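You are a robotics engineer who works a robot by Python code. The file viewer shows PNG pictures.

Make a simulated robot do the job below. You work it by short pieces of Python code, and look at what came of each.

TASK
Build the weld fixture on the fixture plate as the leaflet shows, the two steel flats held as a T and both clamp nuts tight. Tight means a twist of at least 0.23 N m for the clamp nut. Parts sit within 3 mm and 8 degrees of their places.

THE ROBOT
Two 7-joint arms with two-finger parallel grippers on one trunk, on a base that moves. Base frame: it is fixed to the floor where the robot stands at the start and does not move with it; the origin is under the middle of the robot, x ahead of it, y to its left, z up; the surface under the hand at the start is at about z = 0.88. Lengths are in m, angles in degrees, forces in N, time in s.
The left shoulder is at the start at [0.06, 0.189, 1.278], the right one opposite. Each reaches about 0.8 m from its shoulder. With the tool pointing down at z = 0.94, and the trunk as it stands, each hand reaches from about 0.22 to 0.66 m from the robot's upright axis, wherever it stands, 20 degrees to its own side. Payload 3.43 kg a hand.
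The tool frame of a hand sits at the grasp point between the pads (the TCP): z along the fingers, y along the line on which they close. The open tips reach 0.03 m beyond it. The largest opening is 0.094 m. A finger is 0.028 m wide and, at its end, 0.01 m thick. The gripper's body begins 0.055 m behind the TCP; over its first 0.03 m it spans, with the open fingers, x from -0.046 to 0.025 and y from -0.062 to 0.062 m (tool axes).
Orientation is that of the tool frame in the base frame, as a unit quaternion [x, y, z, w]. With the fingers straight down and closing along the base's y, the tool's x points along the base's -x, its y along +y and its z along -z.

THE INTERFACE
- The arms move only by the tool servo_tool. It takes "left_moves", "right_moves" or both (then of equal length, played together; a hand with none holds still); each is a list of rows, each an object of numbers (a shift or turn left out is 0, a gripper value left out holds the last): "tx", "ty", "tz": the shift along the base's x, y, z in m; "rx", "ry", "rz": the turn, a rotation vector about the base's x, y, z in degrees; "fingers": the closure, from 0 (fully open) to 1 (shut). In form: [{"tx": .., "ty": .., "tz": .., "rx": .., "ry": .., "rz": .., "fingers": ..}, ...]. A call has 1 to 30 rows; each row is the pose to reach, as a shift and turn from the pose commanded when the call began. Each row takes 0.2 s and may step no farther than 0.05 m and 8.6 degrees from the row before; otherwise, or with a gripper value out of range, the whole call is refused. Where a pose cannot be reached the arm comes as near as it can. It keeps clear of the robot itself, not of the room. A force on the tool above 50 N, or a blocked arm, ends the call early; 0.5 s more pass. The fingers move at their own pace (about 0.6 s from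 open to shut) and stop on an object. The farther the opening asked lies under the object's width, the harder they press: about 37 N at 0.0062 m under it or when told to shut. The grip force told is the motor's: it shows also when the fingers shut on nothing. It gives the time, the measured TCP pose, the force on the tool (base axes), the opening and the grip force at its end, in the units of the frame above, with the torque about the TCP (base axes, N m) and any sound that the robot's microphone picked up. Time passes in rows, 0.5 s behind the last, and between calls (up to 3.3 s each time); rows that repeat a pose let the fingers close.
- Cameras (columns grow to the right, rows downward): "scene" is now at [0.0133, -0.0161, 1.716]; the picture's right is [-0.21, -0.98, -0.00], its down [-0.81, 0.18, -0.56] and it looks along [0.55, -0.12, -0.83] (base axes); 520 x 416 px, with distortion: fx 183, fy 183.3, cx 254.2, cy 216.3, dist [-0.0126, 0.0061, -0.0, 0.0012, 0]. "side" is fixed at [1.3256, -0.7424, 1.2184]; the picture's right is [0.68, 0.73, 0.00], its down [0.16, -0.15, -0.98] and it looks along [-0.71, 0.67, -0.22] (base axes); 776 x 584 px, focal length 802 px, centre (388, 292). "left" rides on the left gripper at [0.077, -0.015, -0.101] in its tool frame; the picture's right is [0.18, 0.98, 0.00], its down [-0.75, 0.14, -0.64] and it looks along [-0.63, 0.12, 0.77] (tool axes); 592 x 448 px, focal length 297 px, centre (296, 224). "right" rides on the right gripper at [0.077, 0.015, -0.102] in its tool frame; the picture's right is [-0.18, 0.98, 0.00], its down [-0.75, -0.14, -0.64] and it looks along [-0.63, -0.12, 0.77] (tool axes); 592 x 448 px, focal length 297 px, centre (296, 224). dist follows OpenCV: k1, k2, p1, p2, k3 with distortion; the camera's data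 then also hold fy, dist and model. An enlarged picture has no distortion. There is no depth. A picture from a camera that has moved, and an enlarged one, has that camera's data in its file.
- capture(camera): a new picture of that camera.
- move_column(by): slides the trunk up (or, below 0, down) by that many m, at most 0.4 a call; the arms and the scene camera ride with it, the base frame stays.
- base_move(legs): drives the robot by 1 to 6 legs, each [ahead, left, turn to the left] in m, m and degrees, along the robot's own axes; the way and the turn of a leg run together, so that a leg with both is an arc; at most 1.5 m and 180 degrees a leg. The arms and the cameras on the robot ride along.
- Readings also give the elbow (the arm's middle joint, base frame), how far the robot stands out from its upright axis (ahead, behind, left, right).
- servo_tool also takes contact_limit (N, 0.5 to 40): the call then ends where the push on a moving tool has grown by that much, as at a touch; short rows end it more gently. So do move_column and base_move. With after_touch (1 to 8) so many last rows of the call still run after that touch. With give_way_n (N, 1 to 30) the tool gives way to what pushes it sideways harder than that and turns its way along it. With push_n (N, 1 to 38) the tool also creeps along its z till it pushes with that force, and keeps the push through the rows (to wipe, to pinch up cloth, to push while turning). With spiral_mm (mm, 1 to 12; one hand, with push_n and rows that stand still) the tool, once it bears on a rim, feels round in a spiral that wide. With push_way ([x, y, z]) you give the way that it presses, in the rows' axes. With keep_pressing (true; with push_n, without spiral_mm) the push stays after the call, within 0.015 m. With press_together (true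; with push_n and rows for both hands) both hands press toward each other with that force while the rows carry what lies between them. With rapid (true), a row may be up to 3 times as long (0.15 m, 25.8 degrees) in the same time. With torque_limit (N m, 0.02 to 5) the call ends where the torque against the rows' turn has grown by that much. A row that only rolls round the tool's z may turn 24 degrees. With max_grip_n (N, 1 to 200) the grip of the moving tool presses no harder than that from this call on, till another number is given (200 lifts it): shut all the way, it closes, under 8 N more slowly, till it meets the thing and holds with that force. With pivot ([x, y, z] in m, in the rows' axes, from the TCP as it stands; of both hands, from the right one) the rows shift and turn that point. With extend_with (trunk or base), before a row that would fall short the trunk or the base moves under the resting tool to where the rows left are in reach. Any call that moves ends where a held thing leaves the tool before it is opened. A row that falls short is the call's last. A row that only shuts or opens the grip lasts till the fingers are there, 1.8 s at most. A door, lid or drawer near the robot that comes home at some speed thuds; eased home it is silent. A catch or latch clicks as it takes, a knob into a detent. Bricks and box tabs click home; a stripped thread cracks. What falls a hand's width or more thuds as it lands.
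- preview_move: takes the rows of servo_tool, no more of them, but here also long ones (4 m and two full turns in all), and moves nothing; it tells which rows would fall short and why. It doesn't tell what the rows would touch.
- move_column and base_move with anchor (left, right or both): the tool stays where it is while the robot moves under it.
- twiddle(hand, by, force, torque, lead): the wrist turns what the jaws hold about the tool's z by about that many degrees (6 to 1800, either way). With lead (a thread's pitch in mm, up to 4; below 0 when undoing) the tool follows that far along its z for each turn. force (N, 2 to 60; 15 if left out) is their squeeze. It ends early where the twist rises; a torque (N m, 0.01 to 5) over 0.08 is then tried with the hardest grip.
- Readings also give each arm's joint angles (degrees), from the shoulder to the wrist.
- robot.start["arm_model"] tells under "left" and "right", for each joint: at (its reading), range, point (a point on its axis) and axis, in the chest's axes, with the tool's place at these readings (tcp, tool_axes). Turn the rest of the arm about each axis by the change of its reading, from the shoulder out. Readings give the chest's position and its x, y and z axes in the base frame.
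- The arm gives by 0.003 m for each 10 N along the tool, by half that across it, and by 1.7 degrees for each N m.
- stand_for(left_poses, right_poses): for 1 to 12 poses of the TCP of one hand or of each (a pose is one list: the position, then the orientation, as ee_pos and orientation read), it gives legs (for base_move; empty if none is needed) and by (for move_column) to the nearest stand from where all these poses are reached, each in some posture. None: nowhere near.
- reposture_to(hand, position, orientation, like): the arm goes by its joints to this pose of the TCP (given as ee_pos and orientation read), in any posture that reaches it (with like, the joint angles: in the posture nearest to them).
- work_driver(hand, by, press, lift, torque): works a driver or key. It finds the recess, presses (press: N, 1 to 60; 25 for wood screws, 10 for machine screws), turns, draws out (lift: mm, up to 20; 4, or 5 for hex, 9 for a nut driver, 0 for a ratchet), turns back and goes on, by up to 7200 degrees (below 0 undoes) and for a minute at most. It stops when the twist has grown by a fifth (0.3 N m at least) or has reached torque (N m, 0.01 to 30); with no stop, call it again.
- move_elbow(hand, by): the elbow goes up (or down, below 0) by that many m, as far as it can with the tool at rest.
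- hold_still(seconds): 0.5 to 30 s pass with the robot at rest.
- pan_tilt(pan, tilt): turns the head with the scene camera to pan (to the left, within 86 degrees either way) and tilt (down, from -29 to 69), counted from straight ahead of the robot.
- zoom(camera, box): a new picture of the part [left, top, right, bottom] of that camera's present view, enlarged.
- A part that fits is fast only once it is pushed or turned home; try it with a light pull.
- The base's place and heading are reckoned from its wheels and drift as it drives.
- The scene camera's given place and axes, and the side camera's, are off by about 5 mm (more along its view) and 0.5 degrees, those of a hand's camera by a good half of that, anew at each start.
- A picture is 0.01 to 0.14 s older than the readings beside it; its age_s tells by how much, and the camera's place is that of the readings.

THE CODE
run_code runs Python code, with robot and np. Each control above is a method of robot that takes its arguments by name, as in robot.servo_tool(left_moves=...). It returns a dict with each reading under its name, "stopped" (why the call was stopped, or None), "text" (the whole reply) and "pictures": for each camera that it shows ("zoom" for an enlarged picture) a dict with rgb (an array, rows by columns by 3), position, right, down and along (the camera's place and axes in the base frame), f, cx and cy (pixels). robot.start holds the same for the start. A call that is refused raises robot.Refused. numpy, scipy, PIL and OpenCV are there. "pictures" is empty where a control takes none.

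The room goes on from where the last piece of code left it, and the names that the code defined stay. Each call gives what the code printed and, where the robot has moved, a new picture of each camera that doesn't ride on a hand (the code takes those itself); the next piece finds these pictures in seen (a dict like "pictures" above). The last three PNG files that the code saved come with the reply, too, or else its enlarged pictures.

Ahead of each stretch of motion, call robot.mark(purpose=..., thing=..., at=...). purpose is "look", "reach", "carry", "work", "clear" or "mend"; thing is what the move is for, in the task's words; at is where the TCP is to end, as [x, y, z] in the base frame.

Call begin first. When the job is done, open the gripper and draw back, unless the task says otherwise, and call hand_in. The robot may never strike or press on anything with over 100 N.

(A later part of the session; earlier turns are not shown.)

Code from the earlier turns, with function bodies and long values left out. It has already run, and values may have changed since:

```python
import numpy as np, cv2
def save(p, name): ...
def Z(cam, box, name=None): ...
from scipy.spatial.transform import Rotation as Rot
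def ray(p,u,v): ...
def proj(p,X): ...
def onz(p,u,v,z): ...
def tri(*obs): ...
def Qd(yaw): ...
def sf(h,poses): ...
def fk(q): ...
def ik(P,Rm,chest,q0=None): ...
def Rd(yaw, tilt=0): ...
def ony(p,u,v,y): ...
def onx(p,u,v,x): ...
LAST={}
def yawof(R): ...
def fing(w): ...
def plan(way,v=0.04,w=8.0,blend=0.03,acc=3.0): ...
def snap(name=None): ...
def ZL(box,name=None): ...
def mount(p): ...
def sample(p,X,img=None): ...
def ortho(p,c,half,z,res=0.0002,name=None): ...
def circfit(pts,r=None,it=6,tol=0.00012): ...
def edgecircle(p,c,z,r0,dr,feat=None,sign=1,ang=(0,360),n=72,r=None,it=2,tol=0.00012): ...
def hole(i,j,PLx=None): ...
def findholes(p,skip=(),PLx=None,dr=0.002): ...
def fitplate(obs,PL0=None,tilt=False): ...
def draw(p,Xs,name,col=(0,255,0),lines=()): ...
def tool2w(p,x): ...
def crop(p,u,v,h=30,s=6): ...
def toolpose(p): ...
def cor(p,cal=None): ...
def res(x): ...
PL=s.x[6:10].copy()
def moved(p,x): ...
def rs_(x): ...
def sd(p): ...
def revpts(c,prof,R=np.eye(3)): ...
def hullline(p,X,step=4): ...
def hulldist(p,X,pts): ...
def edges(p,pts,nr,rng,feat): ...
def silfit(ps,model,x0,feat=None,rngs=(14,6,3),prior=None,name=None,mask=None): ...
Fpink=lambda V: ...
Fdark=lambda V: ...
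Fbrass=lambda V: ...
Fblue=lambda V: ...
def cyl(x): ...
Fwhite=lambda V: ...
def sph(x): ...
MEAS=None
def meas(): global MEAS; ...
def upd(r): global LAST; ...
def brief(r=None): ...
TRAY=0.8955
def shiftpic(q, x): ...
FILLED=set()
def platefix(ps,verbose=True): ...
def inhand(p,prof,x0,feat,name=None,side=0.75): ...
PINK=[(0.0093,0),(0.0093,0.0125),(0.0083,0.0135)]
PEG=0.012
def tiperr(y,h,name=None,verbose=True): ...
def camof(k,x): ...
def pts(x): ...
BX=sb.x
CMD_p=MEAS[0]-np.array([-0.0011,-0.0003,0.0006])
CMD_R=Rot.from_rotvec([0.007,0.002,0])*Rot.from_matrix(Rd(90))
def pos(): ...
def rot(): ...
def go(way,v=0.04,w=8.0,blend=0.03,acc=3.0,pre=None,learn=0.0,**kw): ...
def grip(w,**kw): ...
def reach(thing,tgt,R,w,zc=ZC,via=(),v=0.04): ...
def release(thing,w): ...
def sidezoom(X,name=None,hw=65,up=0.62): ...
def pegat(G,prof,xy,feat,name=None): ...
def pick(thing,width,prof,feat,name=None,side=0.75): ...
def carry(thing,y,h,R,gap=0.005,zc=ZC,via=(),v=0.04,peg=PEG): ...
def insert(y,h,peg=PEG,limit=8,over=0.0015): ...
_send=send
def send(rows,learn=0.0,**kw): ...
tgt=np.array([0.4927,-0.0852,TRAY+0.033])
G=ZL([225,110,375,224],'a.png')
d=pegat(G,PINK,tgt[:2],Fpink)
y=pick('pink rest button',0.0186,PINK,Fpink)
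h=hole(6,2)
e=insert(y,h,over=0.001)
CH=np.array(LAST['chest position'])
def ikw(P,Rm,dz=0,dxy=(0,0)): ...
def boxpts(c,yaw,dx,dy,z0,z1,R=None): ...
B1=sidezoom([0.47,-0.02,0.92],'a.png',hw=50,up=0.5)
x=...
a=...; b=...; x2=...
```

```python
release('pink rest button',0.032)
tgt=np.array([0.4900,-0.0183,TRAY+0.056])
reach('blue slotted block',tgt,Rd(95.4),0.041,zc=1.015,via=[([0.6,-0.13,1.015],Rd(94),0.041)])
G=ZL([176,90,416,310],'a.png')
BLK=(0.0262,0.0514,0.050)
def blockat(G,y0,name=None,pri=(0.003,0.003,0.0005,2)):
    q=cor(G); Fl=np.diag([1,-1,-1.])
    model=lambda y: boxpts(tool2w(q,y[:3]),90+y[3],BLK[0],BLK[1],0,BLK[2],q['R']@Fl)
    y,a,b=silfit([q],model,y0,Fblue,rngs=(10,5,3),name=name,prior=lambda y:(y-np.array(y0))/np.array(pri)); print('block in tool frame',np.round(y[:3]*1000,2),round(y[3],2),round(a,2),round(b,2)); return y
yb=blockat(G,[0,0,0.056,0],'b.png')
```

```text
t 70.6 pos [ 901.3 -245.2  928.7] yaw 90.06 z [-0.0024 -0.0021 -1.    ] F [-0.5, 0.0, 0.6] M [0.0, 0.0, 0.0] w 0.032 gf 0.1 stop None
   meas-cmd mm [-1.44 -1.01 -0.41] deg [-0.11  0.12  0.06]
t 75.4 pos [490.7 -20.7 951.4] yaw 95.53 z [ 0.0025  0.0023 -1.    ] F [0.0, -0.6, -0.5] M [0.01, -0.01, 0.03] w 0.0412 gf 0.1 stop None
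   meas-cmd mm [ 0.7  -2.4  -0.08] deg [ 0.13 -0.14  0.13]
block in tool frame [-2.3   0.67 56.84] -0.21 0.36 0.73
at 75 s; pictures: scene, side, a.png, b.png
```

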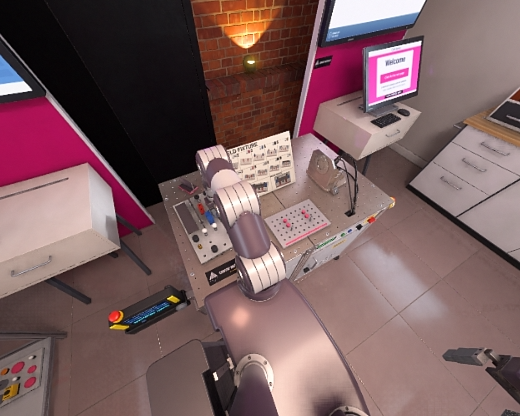

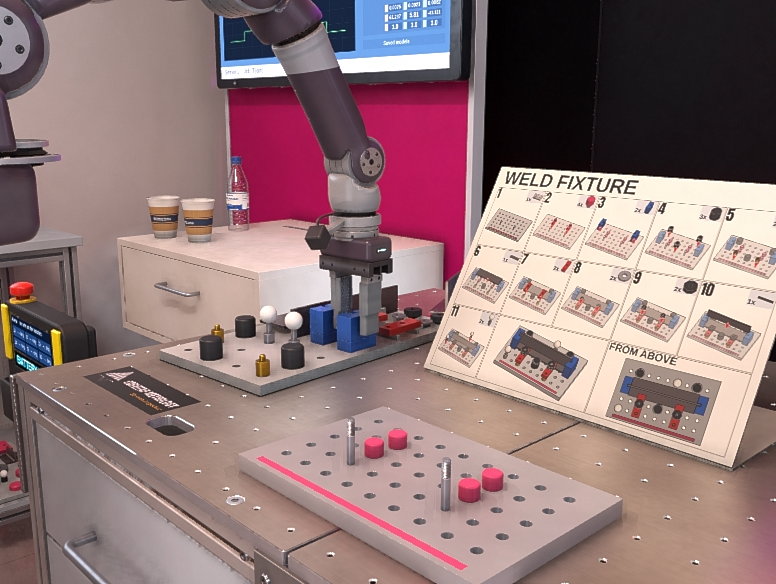

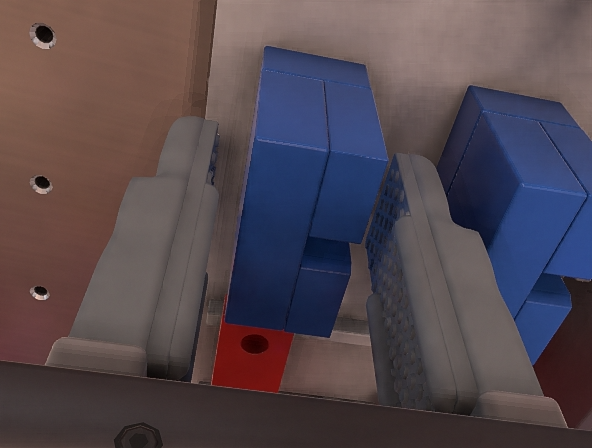

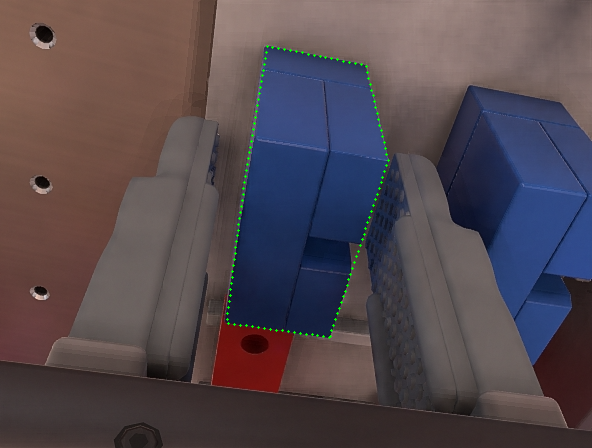

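```python
grip(0.014)
G=ZL([176,90,416,310]); yb=blockat(G,[yb[0],0,yb[2],0],'a.png',pri=(0.003,0.0005,0.0005,0.5))
y=yb[:3]; h=hole(8,2.5); Rb=Rd(90+PL[3])
carry('blue slotted block',y,h,Rb,gap=0.007,zc=1.025,via=[([0.6,-0.13,1.025],Rd(94),None)])
G=ZL([176,90,416,310]); yb=blockat(G,yb,pri=(0.003,0.0005,0.0005,0.5)); y=yb[:3]
tiperr(y+[0,0,PEG],h,'b.png'); SZ=sidezoom(h,'c.png');
```

```text
t 76.0 pos [491.1 -20.2 951.6] yaw 95.50 z [ 0.0032  0.0017 -1.    ] F [0.9, 0.4, 0.8] M [0.0, -0.01, -0.02] w 0.0265 gf 37.7 stop None
   meas-cmd mm [ 1.04 -1.71  0.07] deg [ 0.08 -0.17  0.08]
block in tool frame [-2.12  0.25 56.85] -0.28 0.26 0.78
t 81.1 pos [ 963.1 -230.4  972.9] yaw 90.81 z [ 0.0025  0.0028 -1.    ] F [-0.1, -0.9, -2.3] M [0.01, 0.03, -0.02] w 0.0265 gf 37.2 stop None
   meas-cmd mm [ 0.34 -0.03 -0.97] deg [ 0.16 -0.14  0.22]
block in tool frame [-2.14  0.24 57.01] -0.32 0.31 0.77
holes 5 fix mm [ 0.1  -0.37  0.71] deg [ 0.01  0.09 -0.03] rms 0.014
tip-target mm [ 0.52 -0.18  6.59]
at 81 s; pictures: scene, side, a.png, b.png, c.png
```

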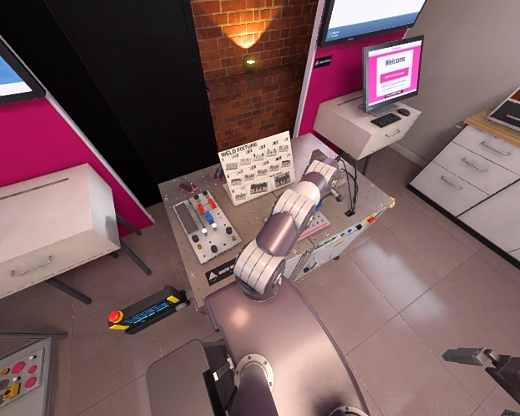

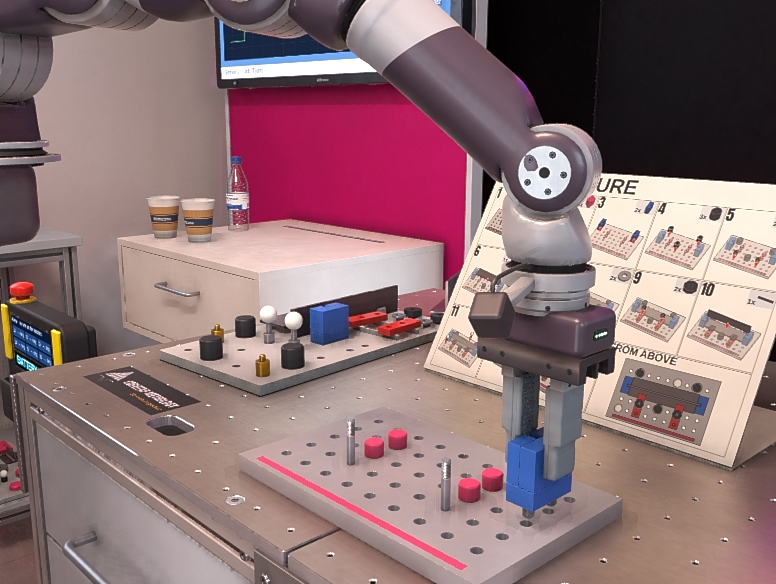

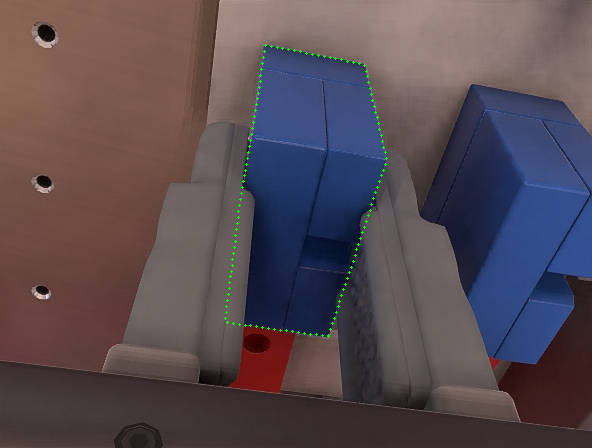

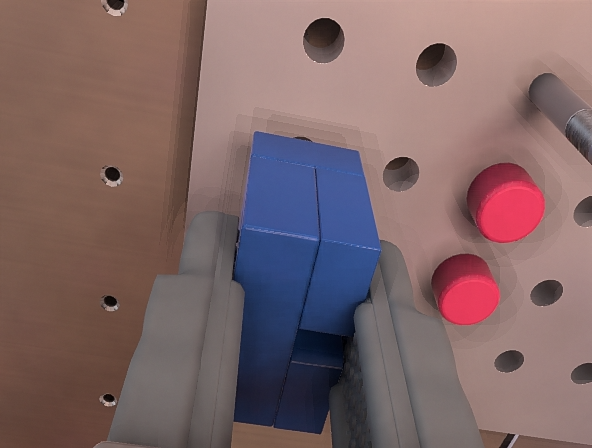

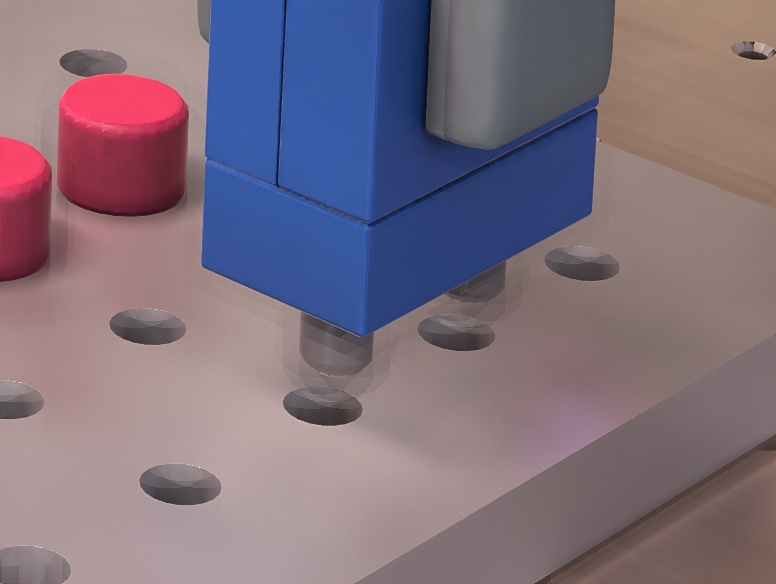

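```python
H=ZL([160,50,440,262]); fx=platefix([H]); q=shiftpic(cor(H),fx)
c=tool2w(q,y); Rw=q['R']
lines=[]
P8=boxpts(c,90+yb[3],BLK[0],BLK[1],0,BLK[2],Rw@np.diag([1,-1,-1.]))
for i in range(8):
    for j in range(i):
        if bin(i^j).count('1')==1: lines.append((P8[i],P8[j]))
tips=[tool2w(q,y+[s*0.015,0,PEG]) for s in(1,-1)]
draw(SZ,tips+[hole(8,2),hole(8,3)],'a.png',lines=lines)
print([proj(SZ,t) for t in tips], SZ['f']/((c-SZ['position'])@SZ['along'])/1000)
B2=sidezoom([0.49,-0.018,0.896],'b.png',hw=40,up=0.5)
```

```text
holes 5 fix mm [ 0.11 -0.36  0.69] deg [ 0.    0.1  -0.03] rms 0.016
[array([327.2777, 363.3813]), array([460.5671, 290.1788])] 7.407385560419269
at 81 s; pictures: a.png, b.png
```

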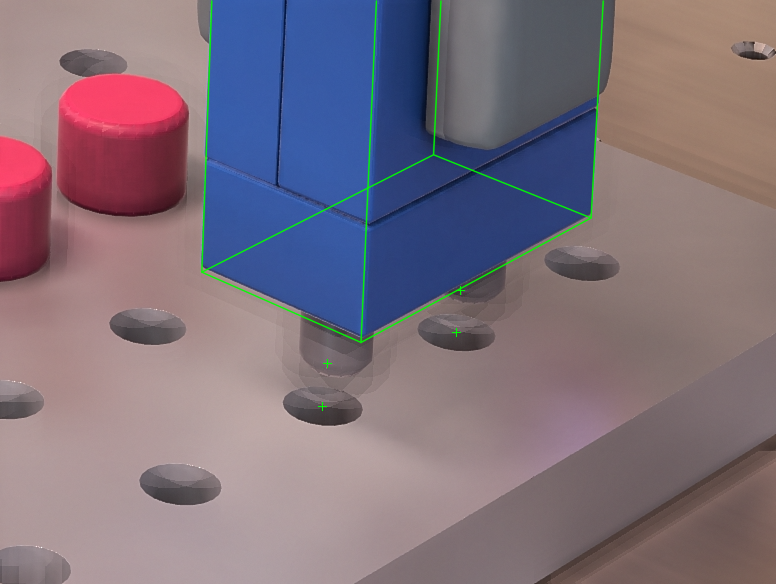

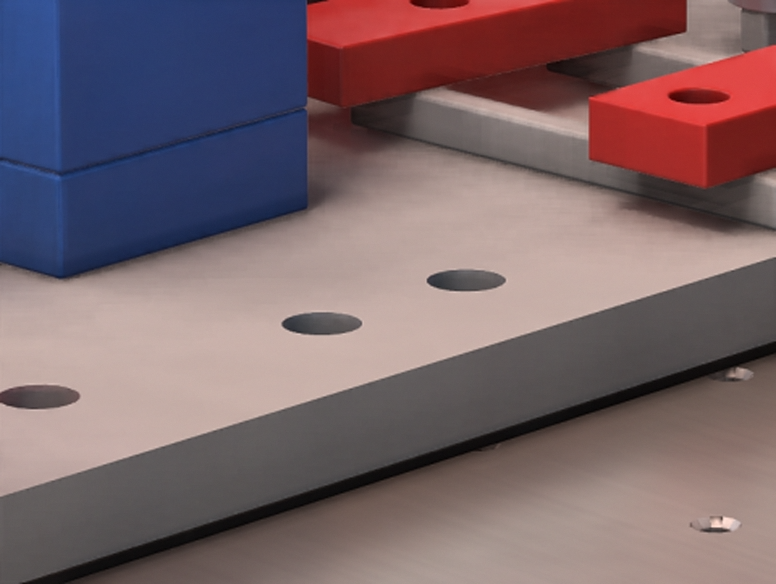

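```python
a1=onz(B2,321.8,323.5,TRAY);a2=onz(B2,466,280.3,TRAY); print(a1,a2,(a1+a2)/2,np.linalg.norm(a1-a2),np.degrees(np.arctan2(*(a2-a1)[[1,0]])))
print('block centre by the same camera',x[:2], 'offset',((a1+a2)/2)[:2]-x[:2])
```

```text
[ 0.4937 -0.0341  0.8955] [ 0.4909 -0.0043  0.8955] [ 0.4923 -0.0192  0.8955] 0.02996907597791791 95.40753505158324
block centre by the same camera [ 0.4896 -0.0182] offset [ 0.0027 -0.0009]
at 81 s; pictures: none, as the robot has not moved
```

```python
POFF=np.array([0,-0.0017,0])
e=insert(y+POFF,h,over=0.001)
sidezoom(h,'a.png');
```

```text
holes 5 fix mm [ 0.11 -0.37  0.7 ] deg [ 0.    0.09 -0.03] rms 0.026
tip-target mm [ 2.22 -0.16  6.58]
t 82.9 pos [ 960.  -231.3  954.1] yaw 90.79 z [ 0.0048  0.0042 -1.    ] F [1.6, 0.2, -0.7] M [0.0, -0.09, 0.01] w 0.0265 gf 37.3 stop None
   meas-cmd mm [-0.52 -1.05 -0.02] deg [ 0.23 -0.26  0.19]
holes 5 fix mm [0.48 1.07 0.47] deg [-0.05  0.02 -0.05] rms 0.039
tip-target mm [-0.26  0.42 -0.37]
at 83 s; pictures: scene, side, a.png
```

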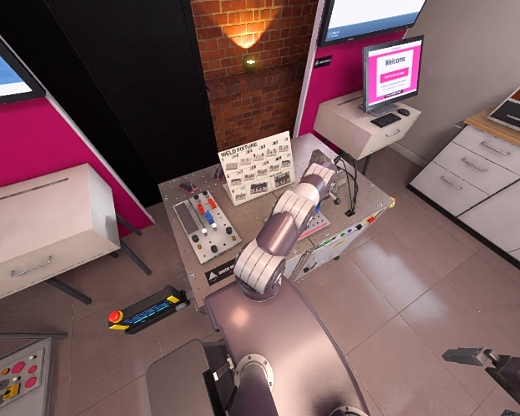

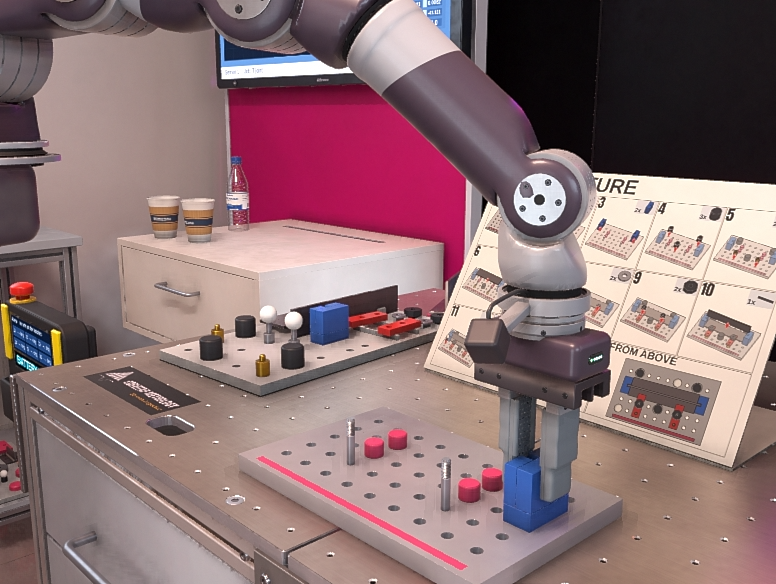

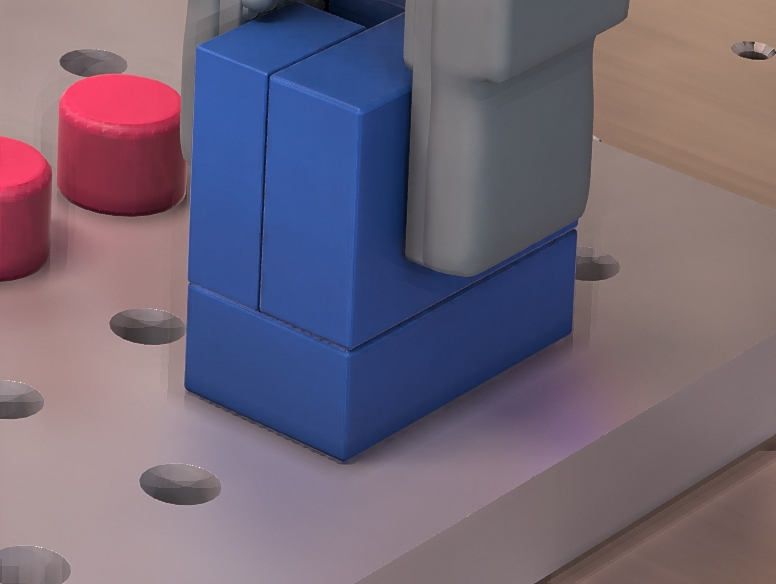

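```python
FILLED|={(8,2),(8,3)}
release('blue slotted block',0.041)
tgt=np.array([0.4357,-0.0227,TRAY+0.056])
reach('blue slotted block',tgt,Rd(95.4),0.041,zc=1.015,via=[([0.6,-0.12,1.015],Rd(94),0.041)])
G=ZL([176,90,416,310]); yb=blockat(G,[0,0,0.056,0],'a.png')
```

```text
t 83.5 pos [ 959.8 -230.6  954.5] yaw 90.72 z [ 0.0037  0.0024 -1.    ] F [0.6, 0.4, 0.1] M [-0.03, -0.02, -0.01] w 0.0416 gf 0.1 stop None
   meas-cmd mm [-0.74 -0.32  0.35] deg [ 0.12 -0.2   0.12]
t 88.9 pos [435.8 -22.9 952.8] yaw 95.26 z [-0.0026  0.0025 -1.    ] F [0.8, 0.9, 0.6] M [-0.02, -0.01, 0.01] w 0.0416 gf 0.0 stop None
   meas-cmd mm [ 0.13 -0.19  1.34] deg [ 0.14  0.15 -0.14]
block in tool frame [ 0.03  1.35 57.86] 0.23 0.45 0.69
at 89 s; pictures: scene, side, a.png
```

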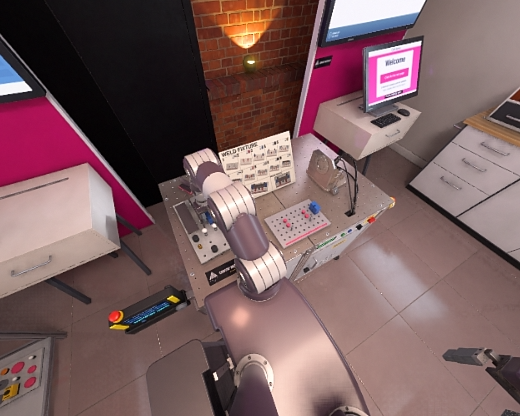

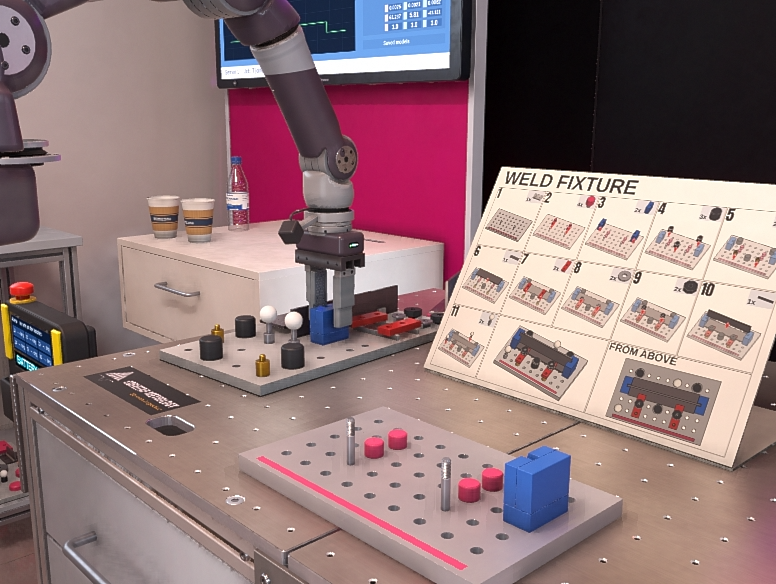

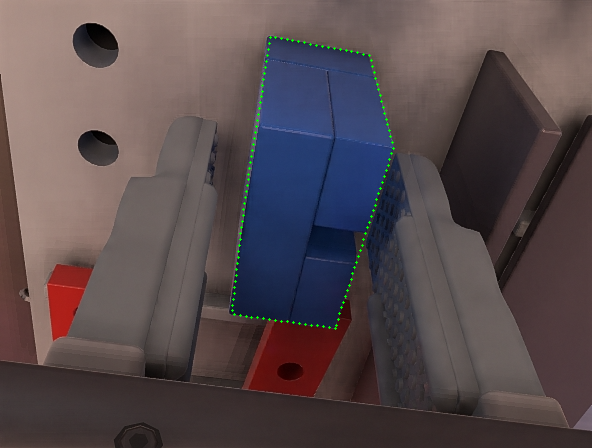

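```python
def gripshift(w,d,wmid,**kw):
    d=[float(a) for a in d]; b=dict(tx=d[0],ty=d[1],tz=d[2])
    return send([dict(b,fingers=fing(wmid)),dict(b,fingers=fing(w))],**kw)
_plan=plan
def plan(*a,**k):
    rows=_plan(*a,**k); prev=np.zeros(3)
    for r_ in rows:
        v=np.array([r_['rx'],r_['ry'],r_['rz']]); n=np.linalg.norm(v)
        if n>90:
            alt=v*(1-360/n)
            if np.linalg.norm(alt-prev)<np.linalg.norm(v-prev): v=alt
        r_['rx'],r_['ry'],r_['rz']=map(float,v); prev=v
    return rows
gripshift(0.014,MEAS[1]@np.array([0,0.0011,0]),0.034)
G=ZL([176,90,416,310]); yb=blockat(G,[yb[0],0,yb[2],0],'a.png',pri=(0.003,0.0005,0.0005,0.5))
y=yb[:3]+POFF; h=hole(0,2.5); Rb=Rd(-90+PL[3])
p=pos(); fin=h-Rb@y; t=fin+[0,0,PEG+0.006]; zc=1.025
way=[([p[0],p[1],zc],None,None),([(p[0]+t[0])/2-0.01,(p[1]+t[1])/2-0.02,zc],Rd(3),None),([t[0],t[1],zc],Rb,None),(t,Rb,None)]
rows=plan(way,0.04,8.3,0.02,3.0); print(len(rows)); print(robot.preview_move(left_moves=rows)['text'])
```

```text
t 89.5 pos [434.9 -23.2 951. ] yaw 95.63 z [-0.0005  0.0012 -1.    ] F [0.2, 0.7, 3.3] M [-0.03, -0.05, -0.02] w 0.0268 gf 36.9 stop None
   meas-cmd mm [ 0.24 -0.33 -0.64] deg [0.05 0.02 0.25]
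block in tool frame [-0.25  0.3  57.67] -0.27 0.46 0.69
29
every row is in reach
at 90 s; pictures: scene, side, a.png
```

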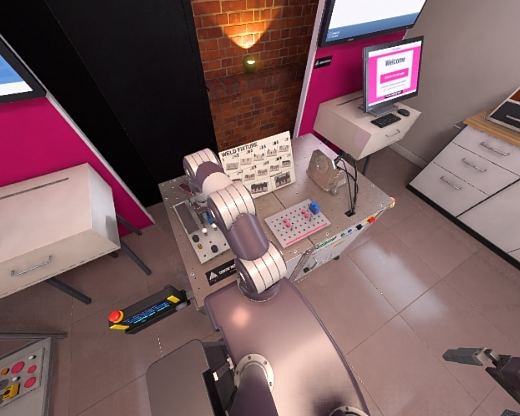

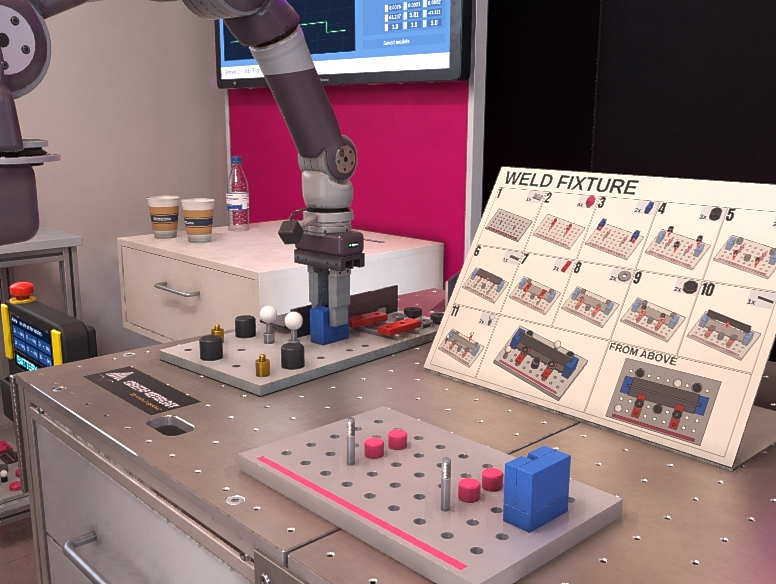

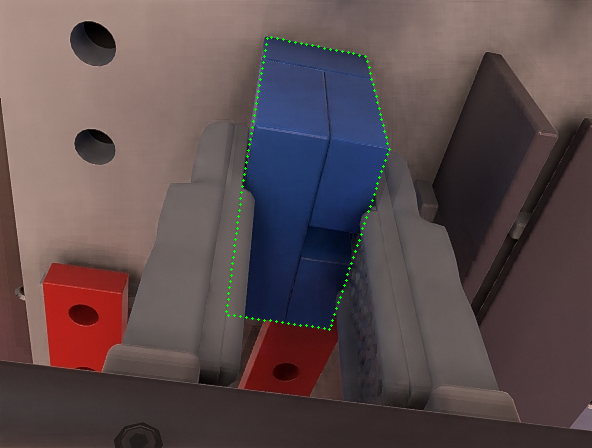

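```python
robot.mark(purpose='carry',thing='blue slotted block',at=fin.tolist())
send(rows,0.25)
G=ZL([176,90,416,310]); yb=blockat(G,yb,pri=(0.003,0.0005,0.0005,0.5)); y=yb[:3]+POFF
tiperr(y+[0,0,PEG],h,'b.png'); SZ=sidezoom(h,'c.png');
```

```text
t 96.2 pos [ 725.4 -228.   972.9] yaw -89.37 z [-0.0015 -0.0012 -1.    ] F [-0.1, 0.3, -2.2] M [0.01, -0.03, -0.02] w 0.0268 gf 36.6 stop None
   meas-cmd mm [ 1.5   2.47 -0.8 ] deg [-0.07  0.09  0.05]
block in tool frame [-0.22  0.2  57.7 ] 0.1 0.52 0.67
holes 7 fix mm [ 0.19 -2.2   0.28] deg [ 0.04 -0.    0.05] rms 0.023
tip-target mm [1.49 0.27 5.46]
at 96 s; pictures: scene, side, b.png, c.png
```

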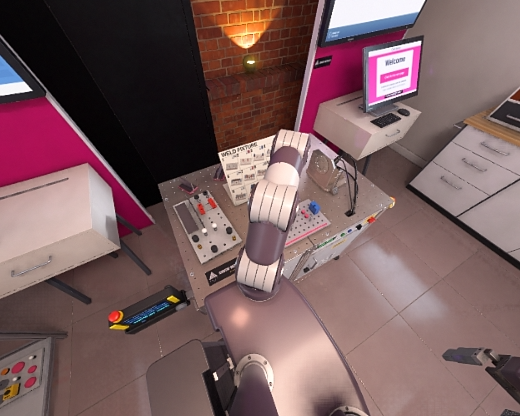

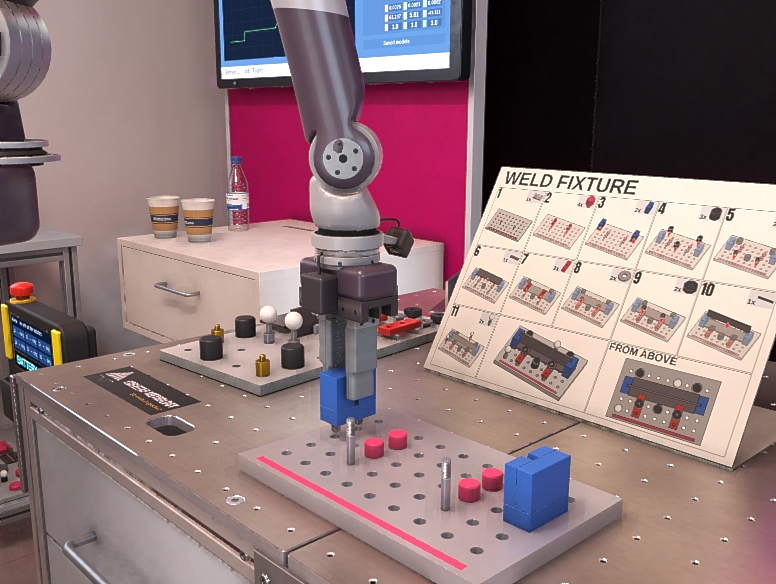

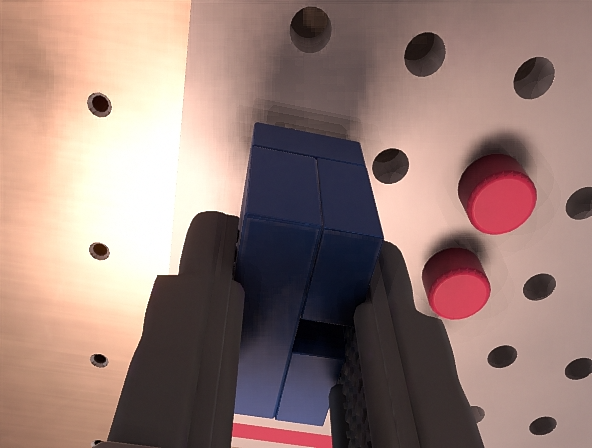

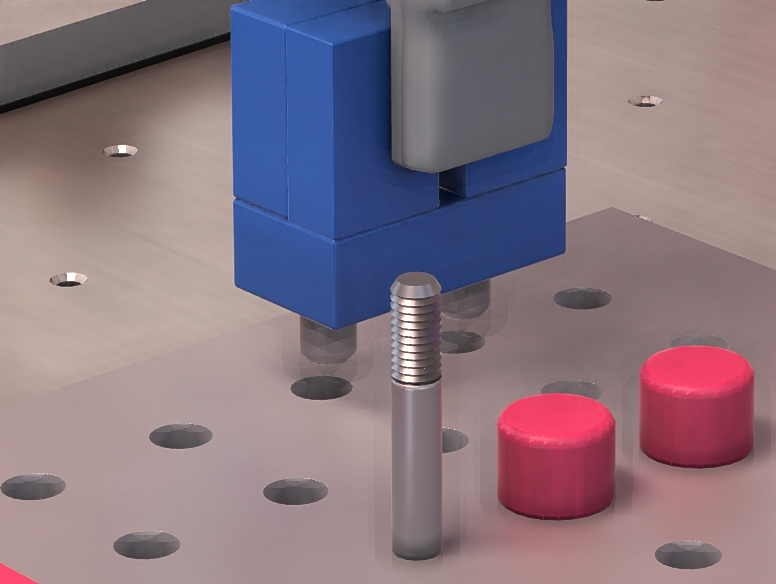

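```python
e=insert(y,h,over=0.001)
assert abs(e[2])<0.0012
FILLED|={(0,2),(0,3)}
release('blue slotted block',0.043)
BLACK=[(0.01515,0),(0.01515,0.0253),(0.0132,0.0273)]
tgt=np.array([0.4968,-0.1346,TRAY+0.036])
reach('black stop',tgt,Rd(5),0.043,zc=1.0)
G=ZL([200,100,400,290],'a.png'); d=pegat(G,BLACK,tgt[:2],Fdark,'b.png')
sidezoom(hole(0,2.5),'c.png');
```

```text
holes 7 fix mm [ 0.19 -2.2   0.28] deg [ 0.04 -0.    0.05] rms 0.023
tip-target mm [1.48 0.27 5.46]
t 97.6 pos [ 722.7 -229.   966.8] yaw -89.25 z [-0.0005 -0.0031 -1.    ] F [1.9, -0.9, -1.0] M [-0.09, -0.1, 0.02] w 0.0268 gf 37.0 stop stopped in row 4 (left hand): the force on the tool changed by as much as was asked; the commanded pose now lies on the row's line, as far along as the tool got
   meas-cmd mm [ 0.19  1.45 11.7 ] deg [-0.17  0.02  0.16]
holes 6 fix mm [ 0.17 -1.18  0.1 ] deg [ 0.12  0.08 -0.07] rms 0.046
tip-target mm [-1.18  0.22 11.24]
Traceback (most recent call last):
  File "code54", line 3, in <module>
    assert abs(e[2])<0.0012
           ^^^^^^^^^^^^^^^^
AssertionError
at 98 s; pictures: scene, side, 226_zoom.png, 229_zoom.png
```

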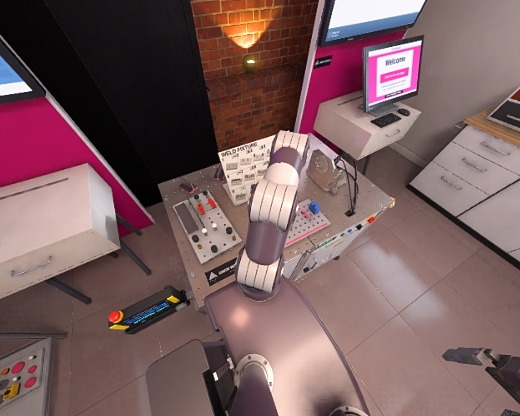

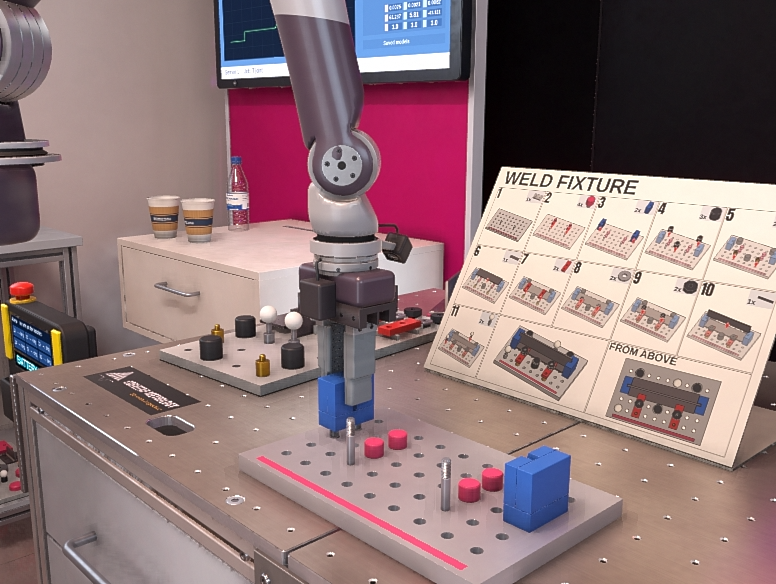

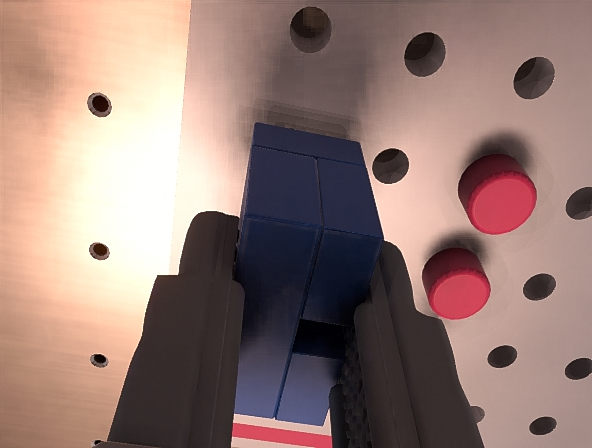

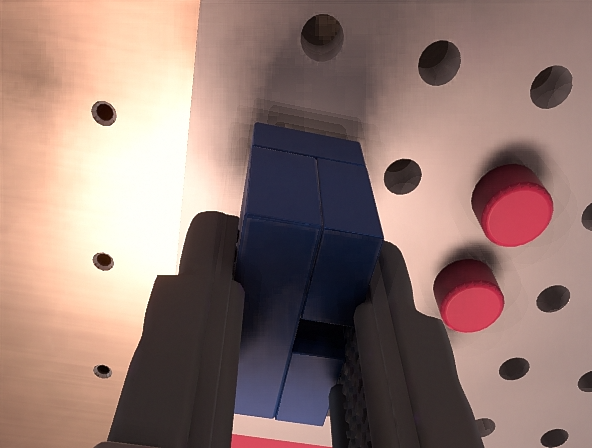

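```python
CMD_p[:2]=MEAS[0][:2]-np.array([0.00019,0.00145])
SZ=sidezoom(h,'a.png')
robot.mark(purpose='carry',thing='blue slotted block',at=fin.tolist())
p=pos(); t1=p+[0.0010,-0.0001,0.0]; t2=t1-[0,0,e[2]+0.001]
go([(t1,None,None),(t2,None,None)],v=0.003,acc=1,blend=0,contact_limit=10)
e=tiperr(y,h); sidezoom(h,'b.png');
```

```text
t 99.2 pos [ 722.4 -229.2  954.3] yaw -89.25 z [-0.0008 -0.0004 -1.    ] F [0.9, 0.7, 0.1] M [0.0, -0.09, -0.03] w 0.0268 gf 36.9 stop None
   meas-cmd mm [-1.13  1.42 -0.27] deg [-0.02  0.03  0.16]
holes 6 fix mm [ 1.31 -1.4   1.08] deg [-0.04  0.03 -0.04] rms 0.017
tip-target mm [-0.33 -0.14 -0.29]
at 99 s; pictures: scene, side, a.png, b.png
```

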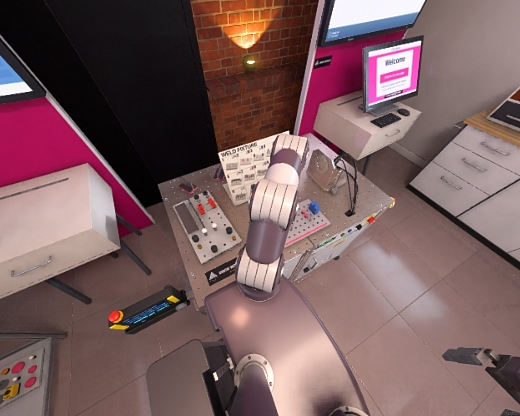

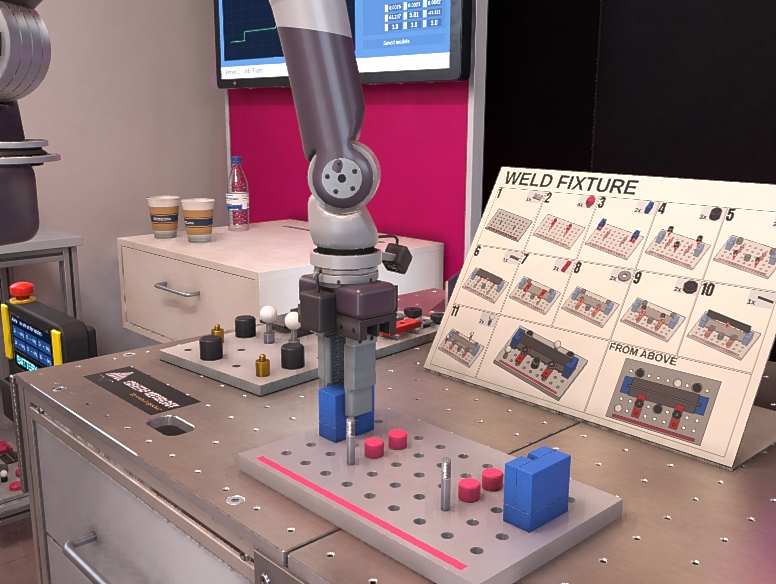

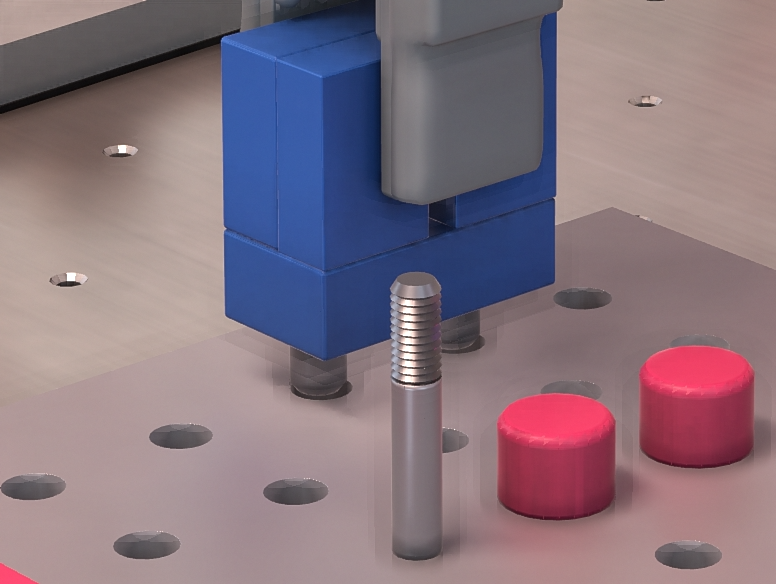

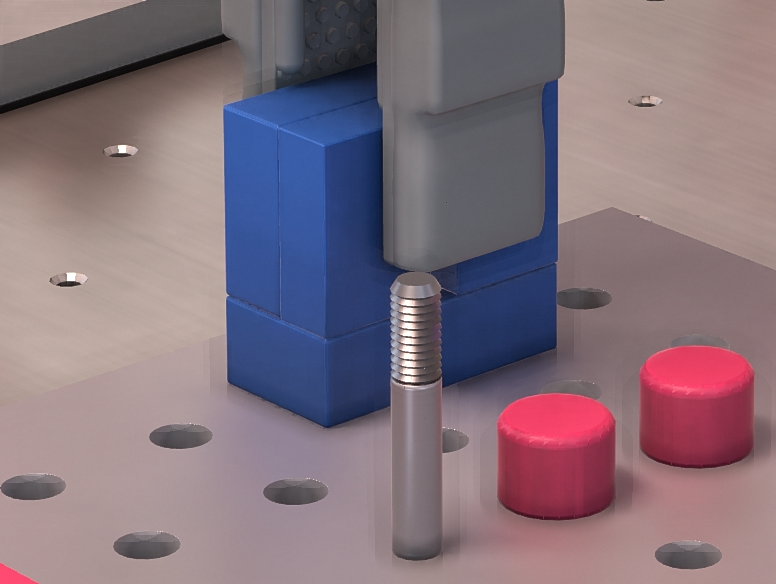

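```python
def send(rows,learn=0.0,**kw):
    global CMD_p,CMD_R
    assert len(rows)<=30,len(rows)
    p0,R0=CMD_p.copy(),CMD_R
    r=upd(robot.servo_tool(left_moves=rows,**kw))
    D=np.array([[0,0,0]]+[[L.get(k,0) for k in('tx','ty','tz')] for L in rows]); W=np.array([[0,0,0]]+[[L.get(k,0) for k in('rx','ry','rz')] for L in rows])
    d,w=D[-1],W[-1]
    if r['stopped']:
        s=np.linspace(0,len(rows),400); ii=np.arange(len(rows)+1)
        Ds=np.stack([np.interp(s,ii,D[:,k]) for k in range(3)],-1); Ws=np.stack([np.interp(s,ii,W[:,k]) for k in range(3)],-1)
        wm=np.degrees((Rot.from_matrix(MEAS[1])*R0.inv()).as_rotvec())
        k=np.argmin(np.linalg.norm(p0+Ds-MEAS[0],axis=1)+0.001*np.linalg.norm(Ws-wm,axis=1)); d,w=Ds[k],Ws[k]
    CMD_p=p0+d; CMD_R=Rot.from_rotvec(np.radians(w))*R0
    brief(r); e=MEAS[0]-CMD_p; er=(Rot.from_matrix(MEAS[1])*CMD_R.inv()).as_rotvec()
    print('   meas-cmd mm',np.round(e*1000,2),'deg',np.round(np.degrees(er),2))
    if any(k in kw for k in ('push_n','give_way_n','pivot')) or np.linalg.norm(e)>0.005:
        CMD_p=MEAS[0].copy(); CMD_R=Rot.from_matrix(MEAS[1])
    elif learn:
        CMD_p=CMD_p+0.4*learn*e; CMD_R=Rot.from_rotvec(0.4*learn*er)*CMD_R
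    return r
def tiperr(y,h,name=None,verbose=True,box=(160,50,440,262)):
    global QFIX
    H=ZL(list(box),name); fx=platefix([H],verbose); QFIX=q=shiftpic(cor(H),fx)
    e=tool2w(q,y)-h
    if verbose: print('tip-target mm',np.round(e*1000,2),'true-cmd',np.round((q['tcp']-CMD_p)*1000,2))
    return e
def insert(y,h,peg=PEG,limit=11,over=0.001):
    yt=y+[0,0,peg]; e=tiperr(yt,h)
    assert np.linalg.norm(e[:2])<0.004 and 0.001<e[2]<0.012
    lag=QFIX['tcp']-CMD_p; lag[2]=0
    p=pos(); t1=p-(e-0.35*lag)+[0,0,0.001]; t2=t1-[0,0,0.001+peg+over]
    r=go([(t1,None,None),(t2,None,None)],v=0.004,acc=1,blend=0,contact_limit=limit)
    return tiperr(y,h)
FILLED|={(0,2),(0,3)}
release('blue slotted block',0.043)
BLACK=[(0.01515,0),(0.01515,0.0253),(0.0132,0.0273)]
tgt=np.array([0.4968,-0.1346,TRAY+0.036])
reach('black stop',tgt,Rd(5),0.043,zc=1.0)
G=ZL([200,100,400,290]); d=pegat(G,BLACK,tgt[:2],Fdark,'b.png')
sidezoom(hole(0,2.5),'c.png');
```

```text
t 99.8 pos [ 722.4 -229.   955.2] yaw -89.26 z [-0.0013 -0.0015 -1.    ] F [-0.1, -0.4, 0.8] M [-0.04, -0.01, 0.01] w 0.0423 gf 0.0 stop None
   meas-cmd mm [-1.2   1.6   0.61] deg [-0.08  0.07  0.15]
t 104.5 pos [ 494.3 -133.7  931.8] yaw 4.79 z [-0.0017 -0.0015 -1.    ] F [0.6, -0.5, 0.6] M [0.0, -0.04, 0.02] w 0.0423 gf 0.1 stop None
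   meas-cmd mm [-2.53  0.95  0.34] deg [-0.09  0.1  -0.21]
part-tcp mm [ 2.23 -0.3 ] 0.29 0.89
at 105 s; pictures: scene, side, b.png, c.png
```

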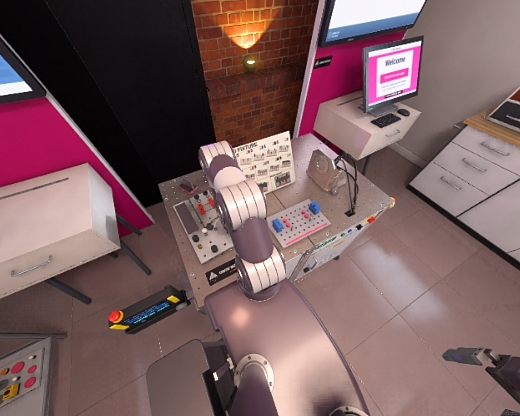

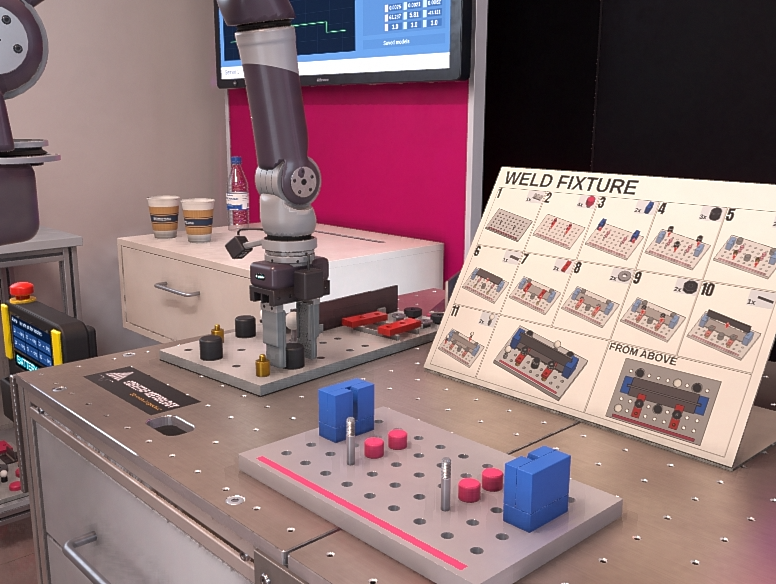

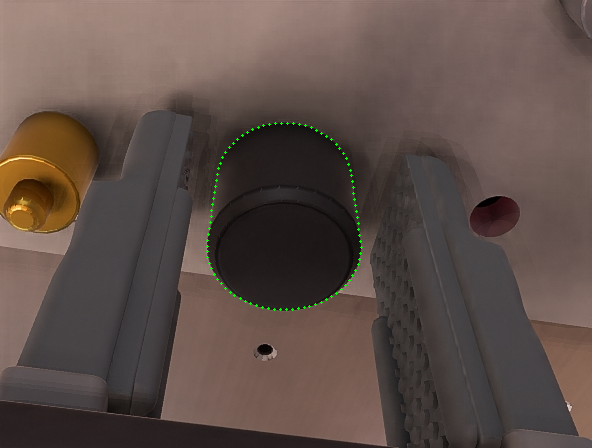

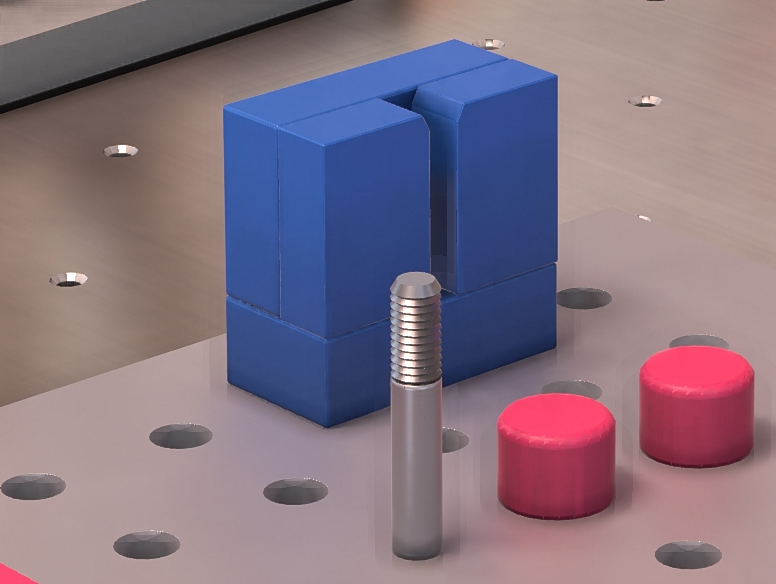

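```python
y=pick('black stop',0.0303,BLACK,Fdark,'a.png',side=0.6)
h=hole(4,1); carry('black stop',y,h,Rd(90),zc=1.012)
tiperr(y+[0,0,PEG],h,'b.png'); sidezoom(h,'c.png');
```

```text
t 105.1 pos [ 493.9 -132.8  931.5] yaw 5.27 z [-0.0018 -0.0028 -1.    ] F [1.3, 0.9, 0.6] M [0.0, 0.04, 0.01] w 0.0291 gf 36.7 stop None
   meas-cmd mm [-2.66  1.74 -0.03] deg [-0.15  0.1   0.29]
in hand mm [-2.27  0.06 36.23] 0.29 0.87
t 109.8 pos [ 841.5 -275.9  952. ] yaw 90.24 z [-0.001  -0.0041 -1.    ] F [-0.7, 0.1, -0.5] M [0.03, 0.0, 0.0] w 0.0291 gf 37.4 stop None
   meas-cmd mm [-1.5   0.89  0.78] deg [-0.23  0.06  0.24]
holes 7 fix mm [ 1.45 -0.48  0.06] deg [0.06 0.   0.01] rms 0.023
tip-target mm [-0.11  0.26  5.83] true-cmd [0.1  0.32 0.76]
at 110 s; pictures: scene, side, a.png, b.png, c.png
```

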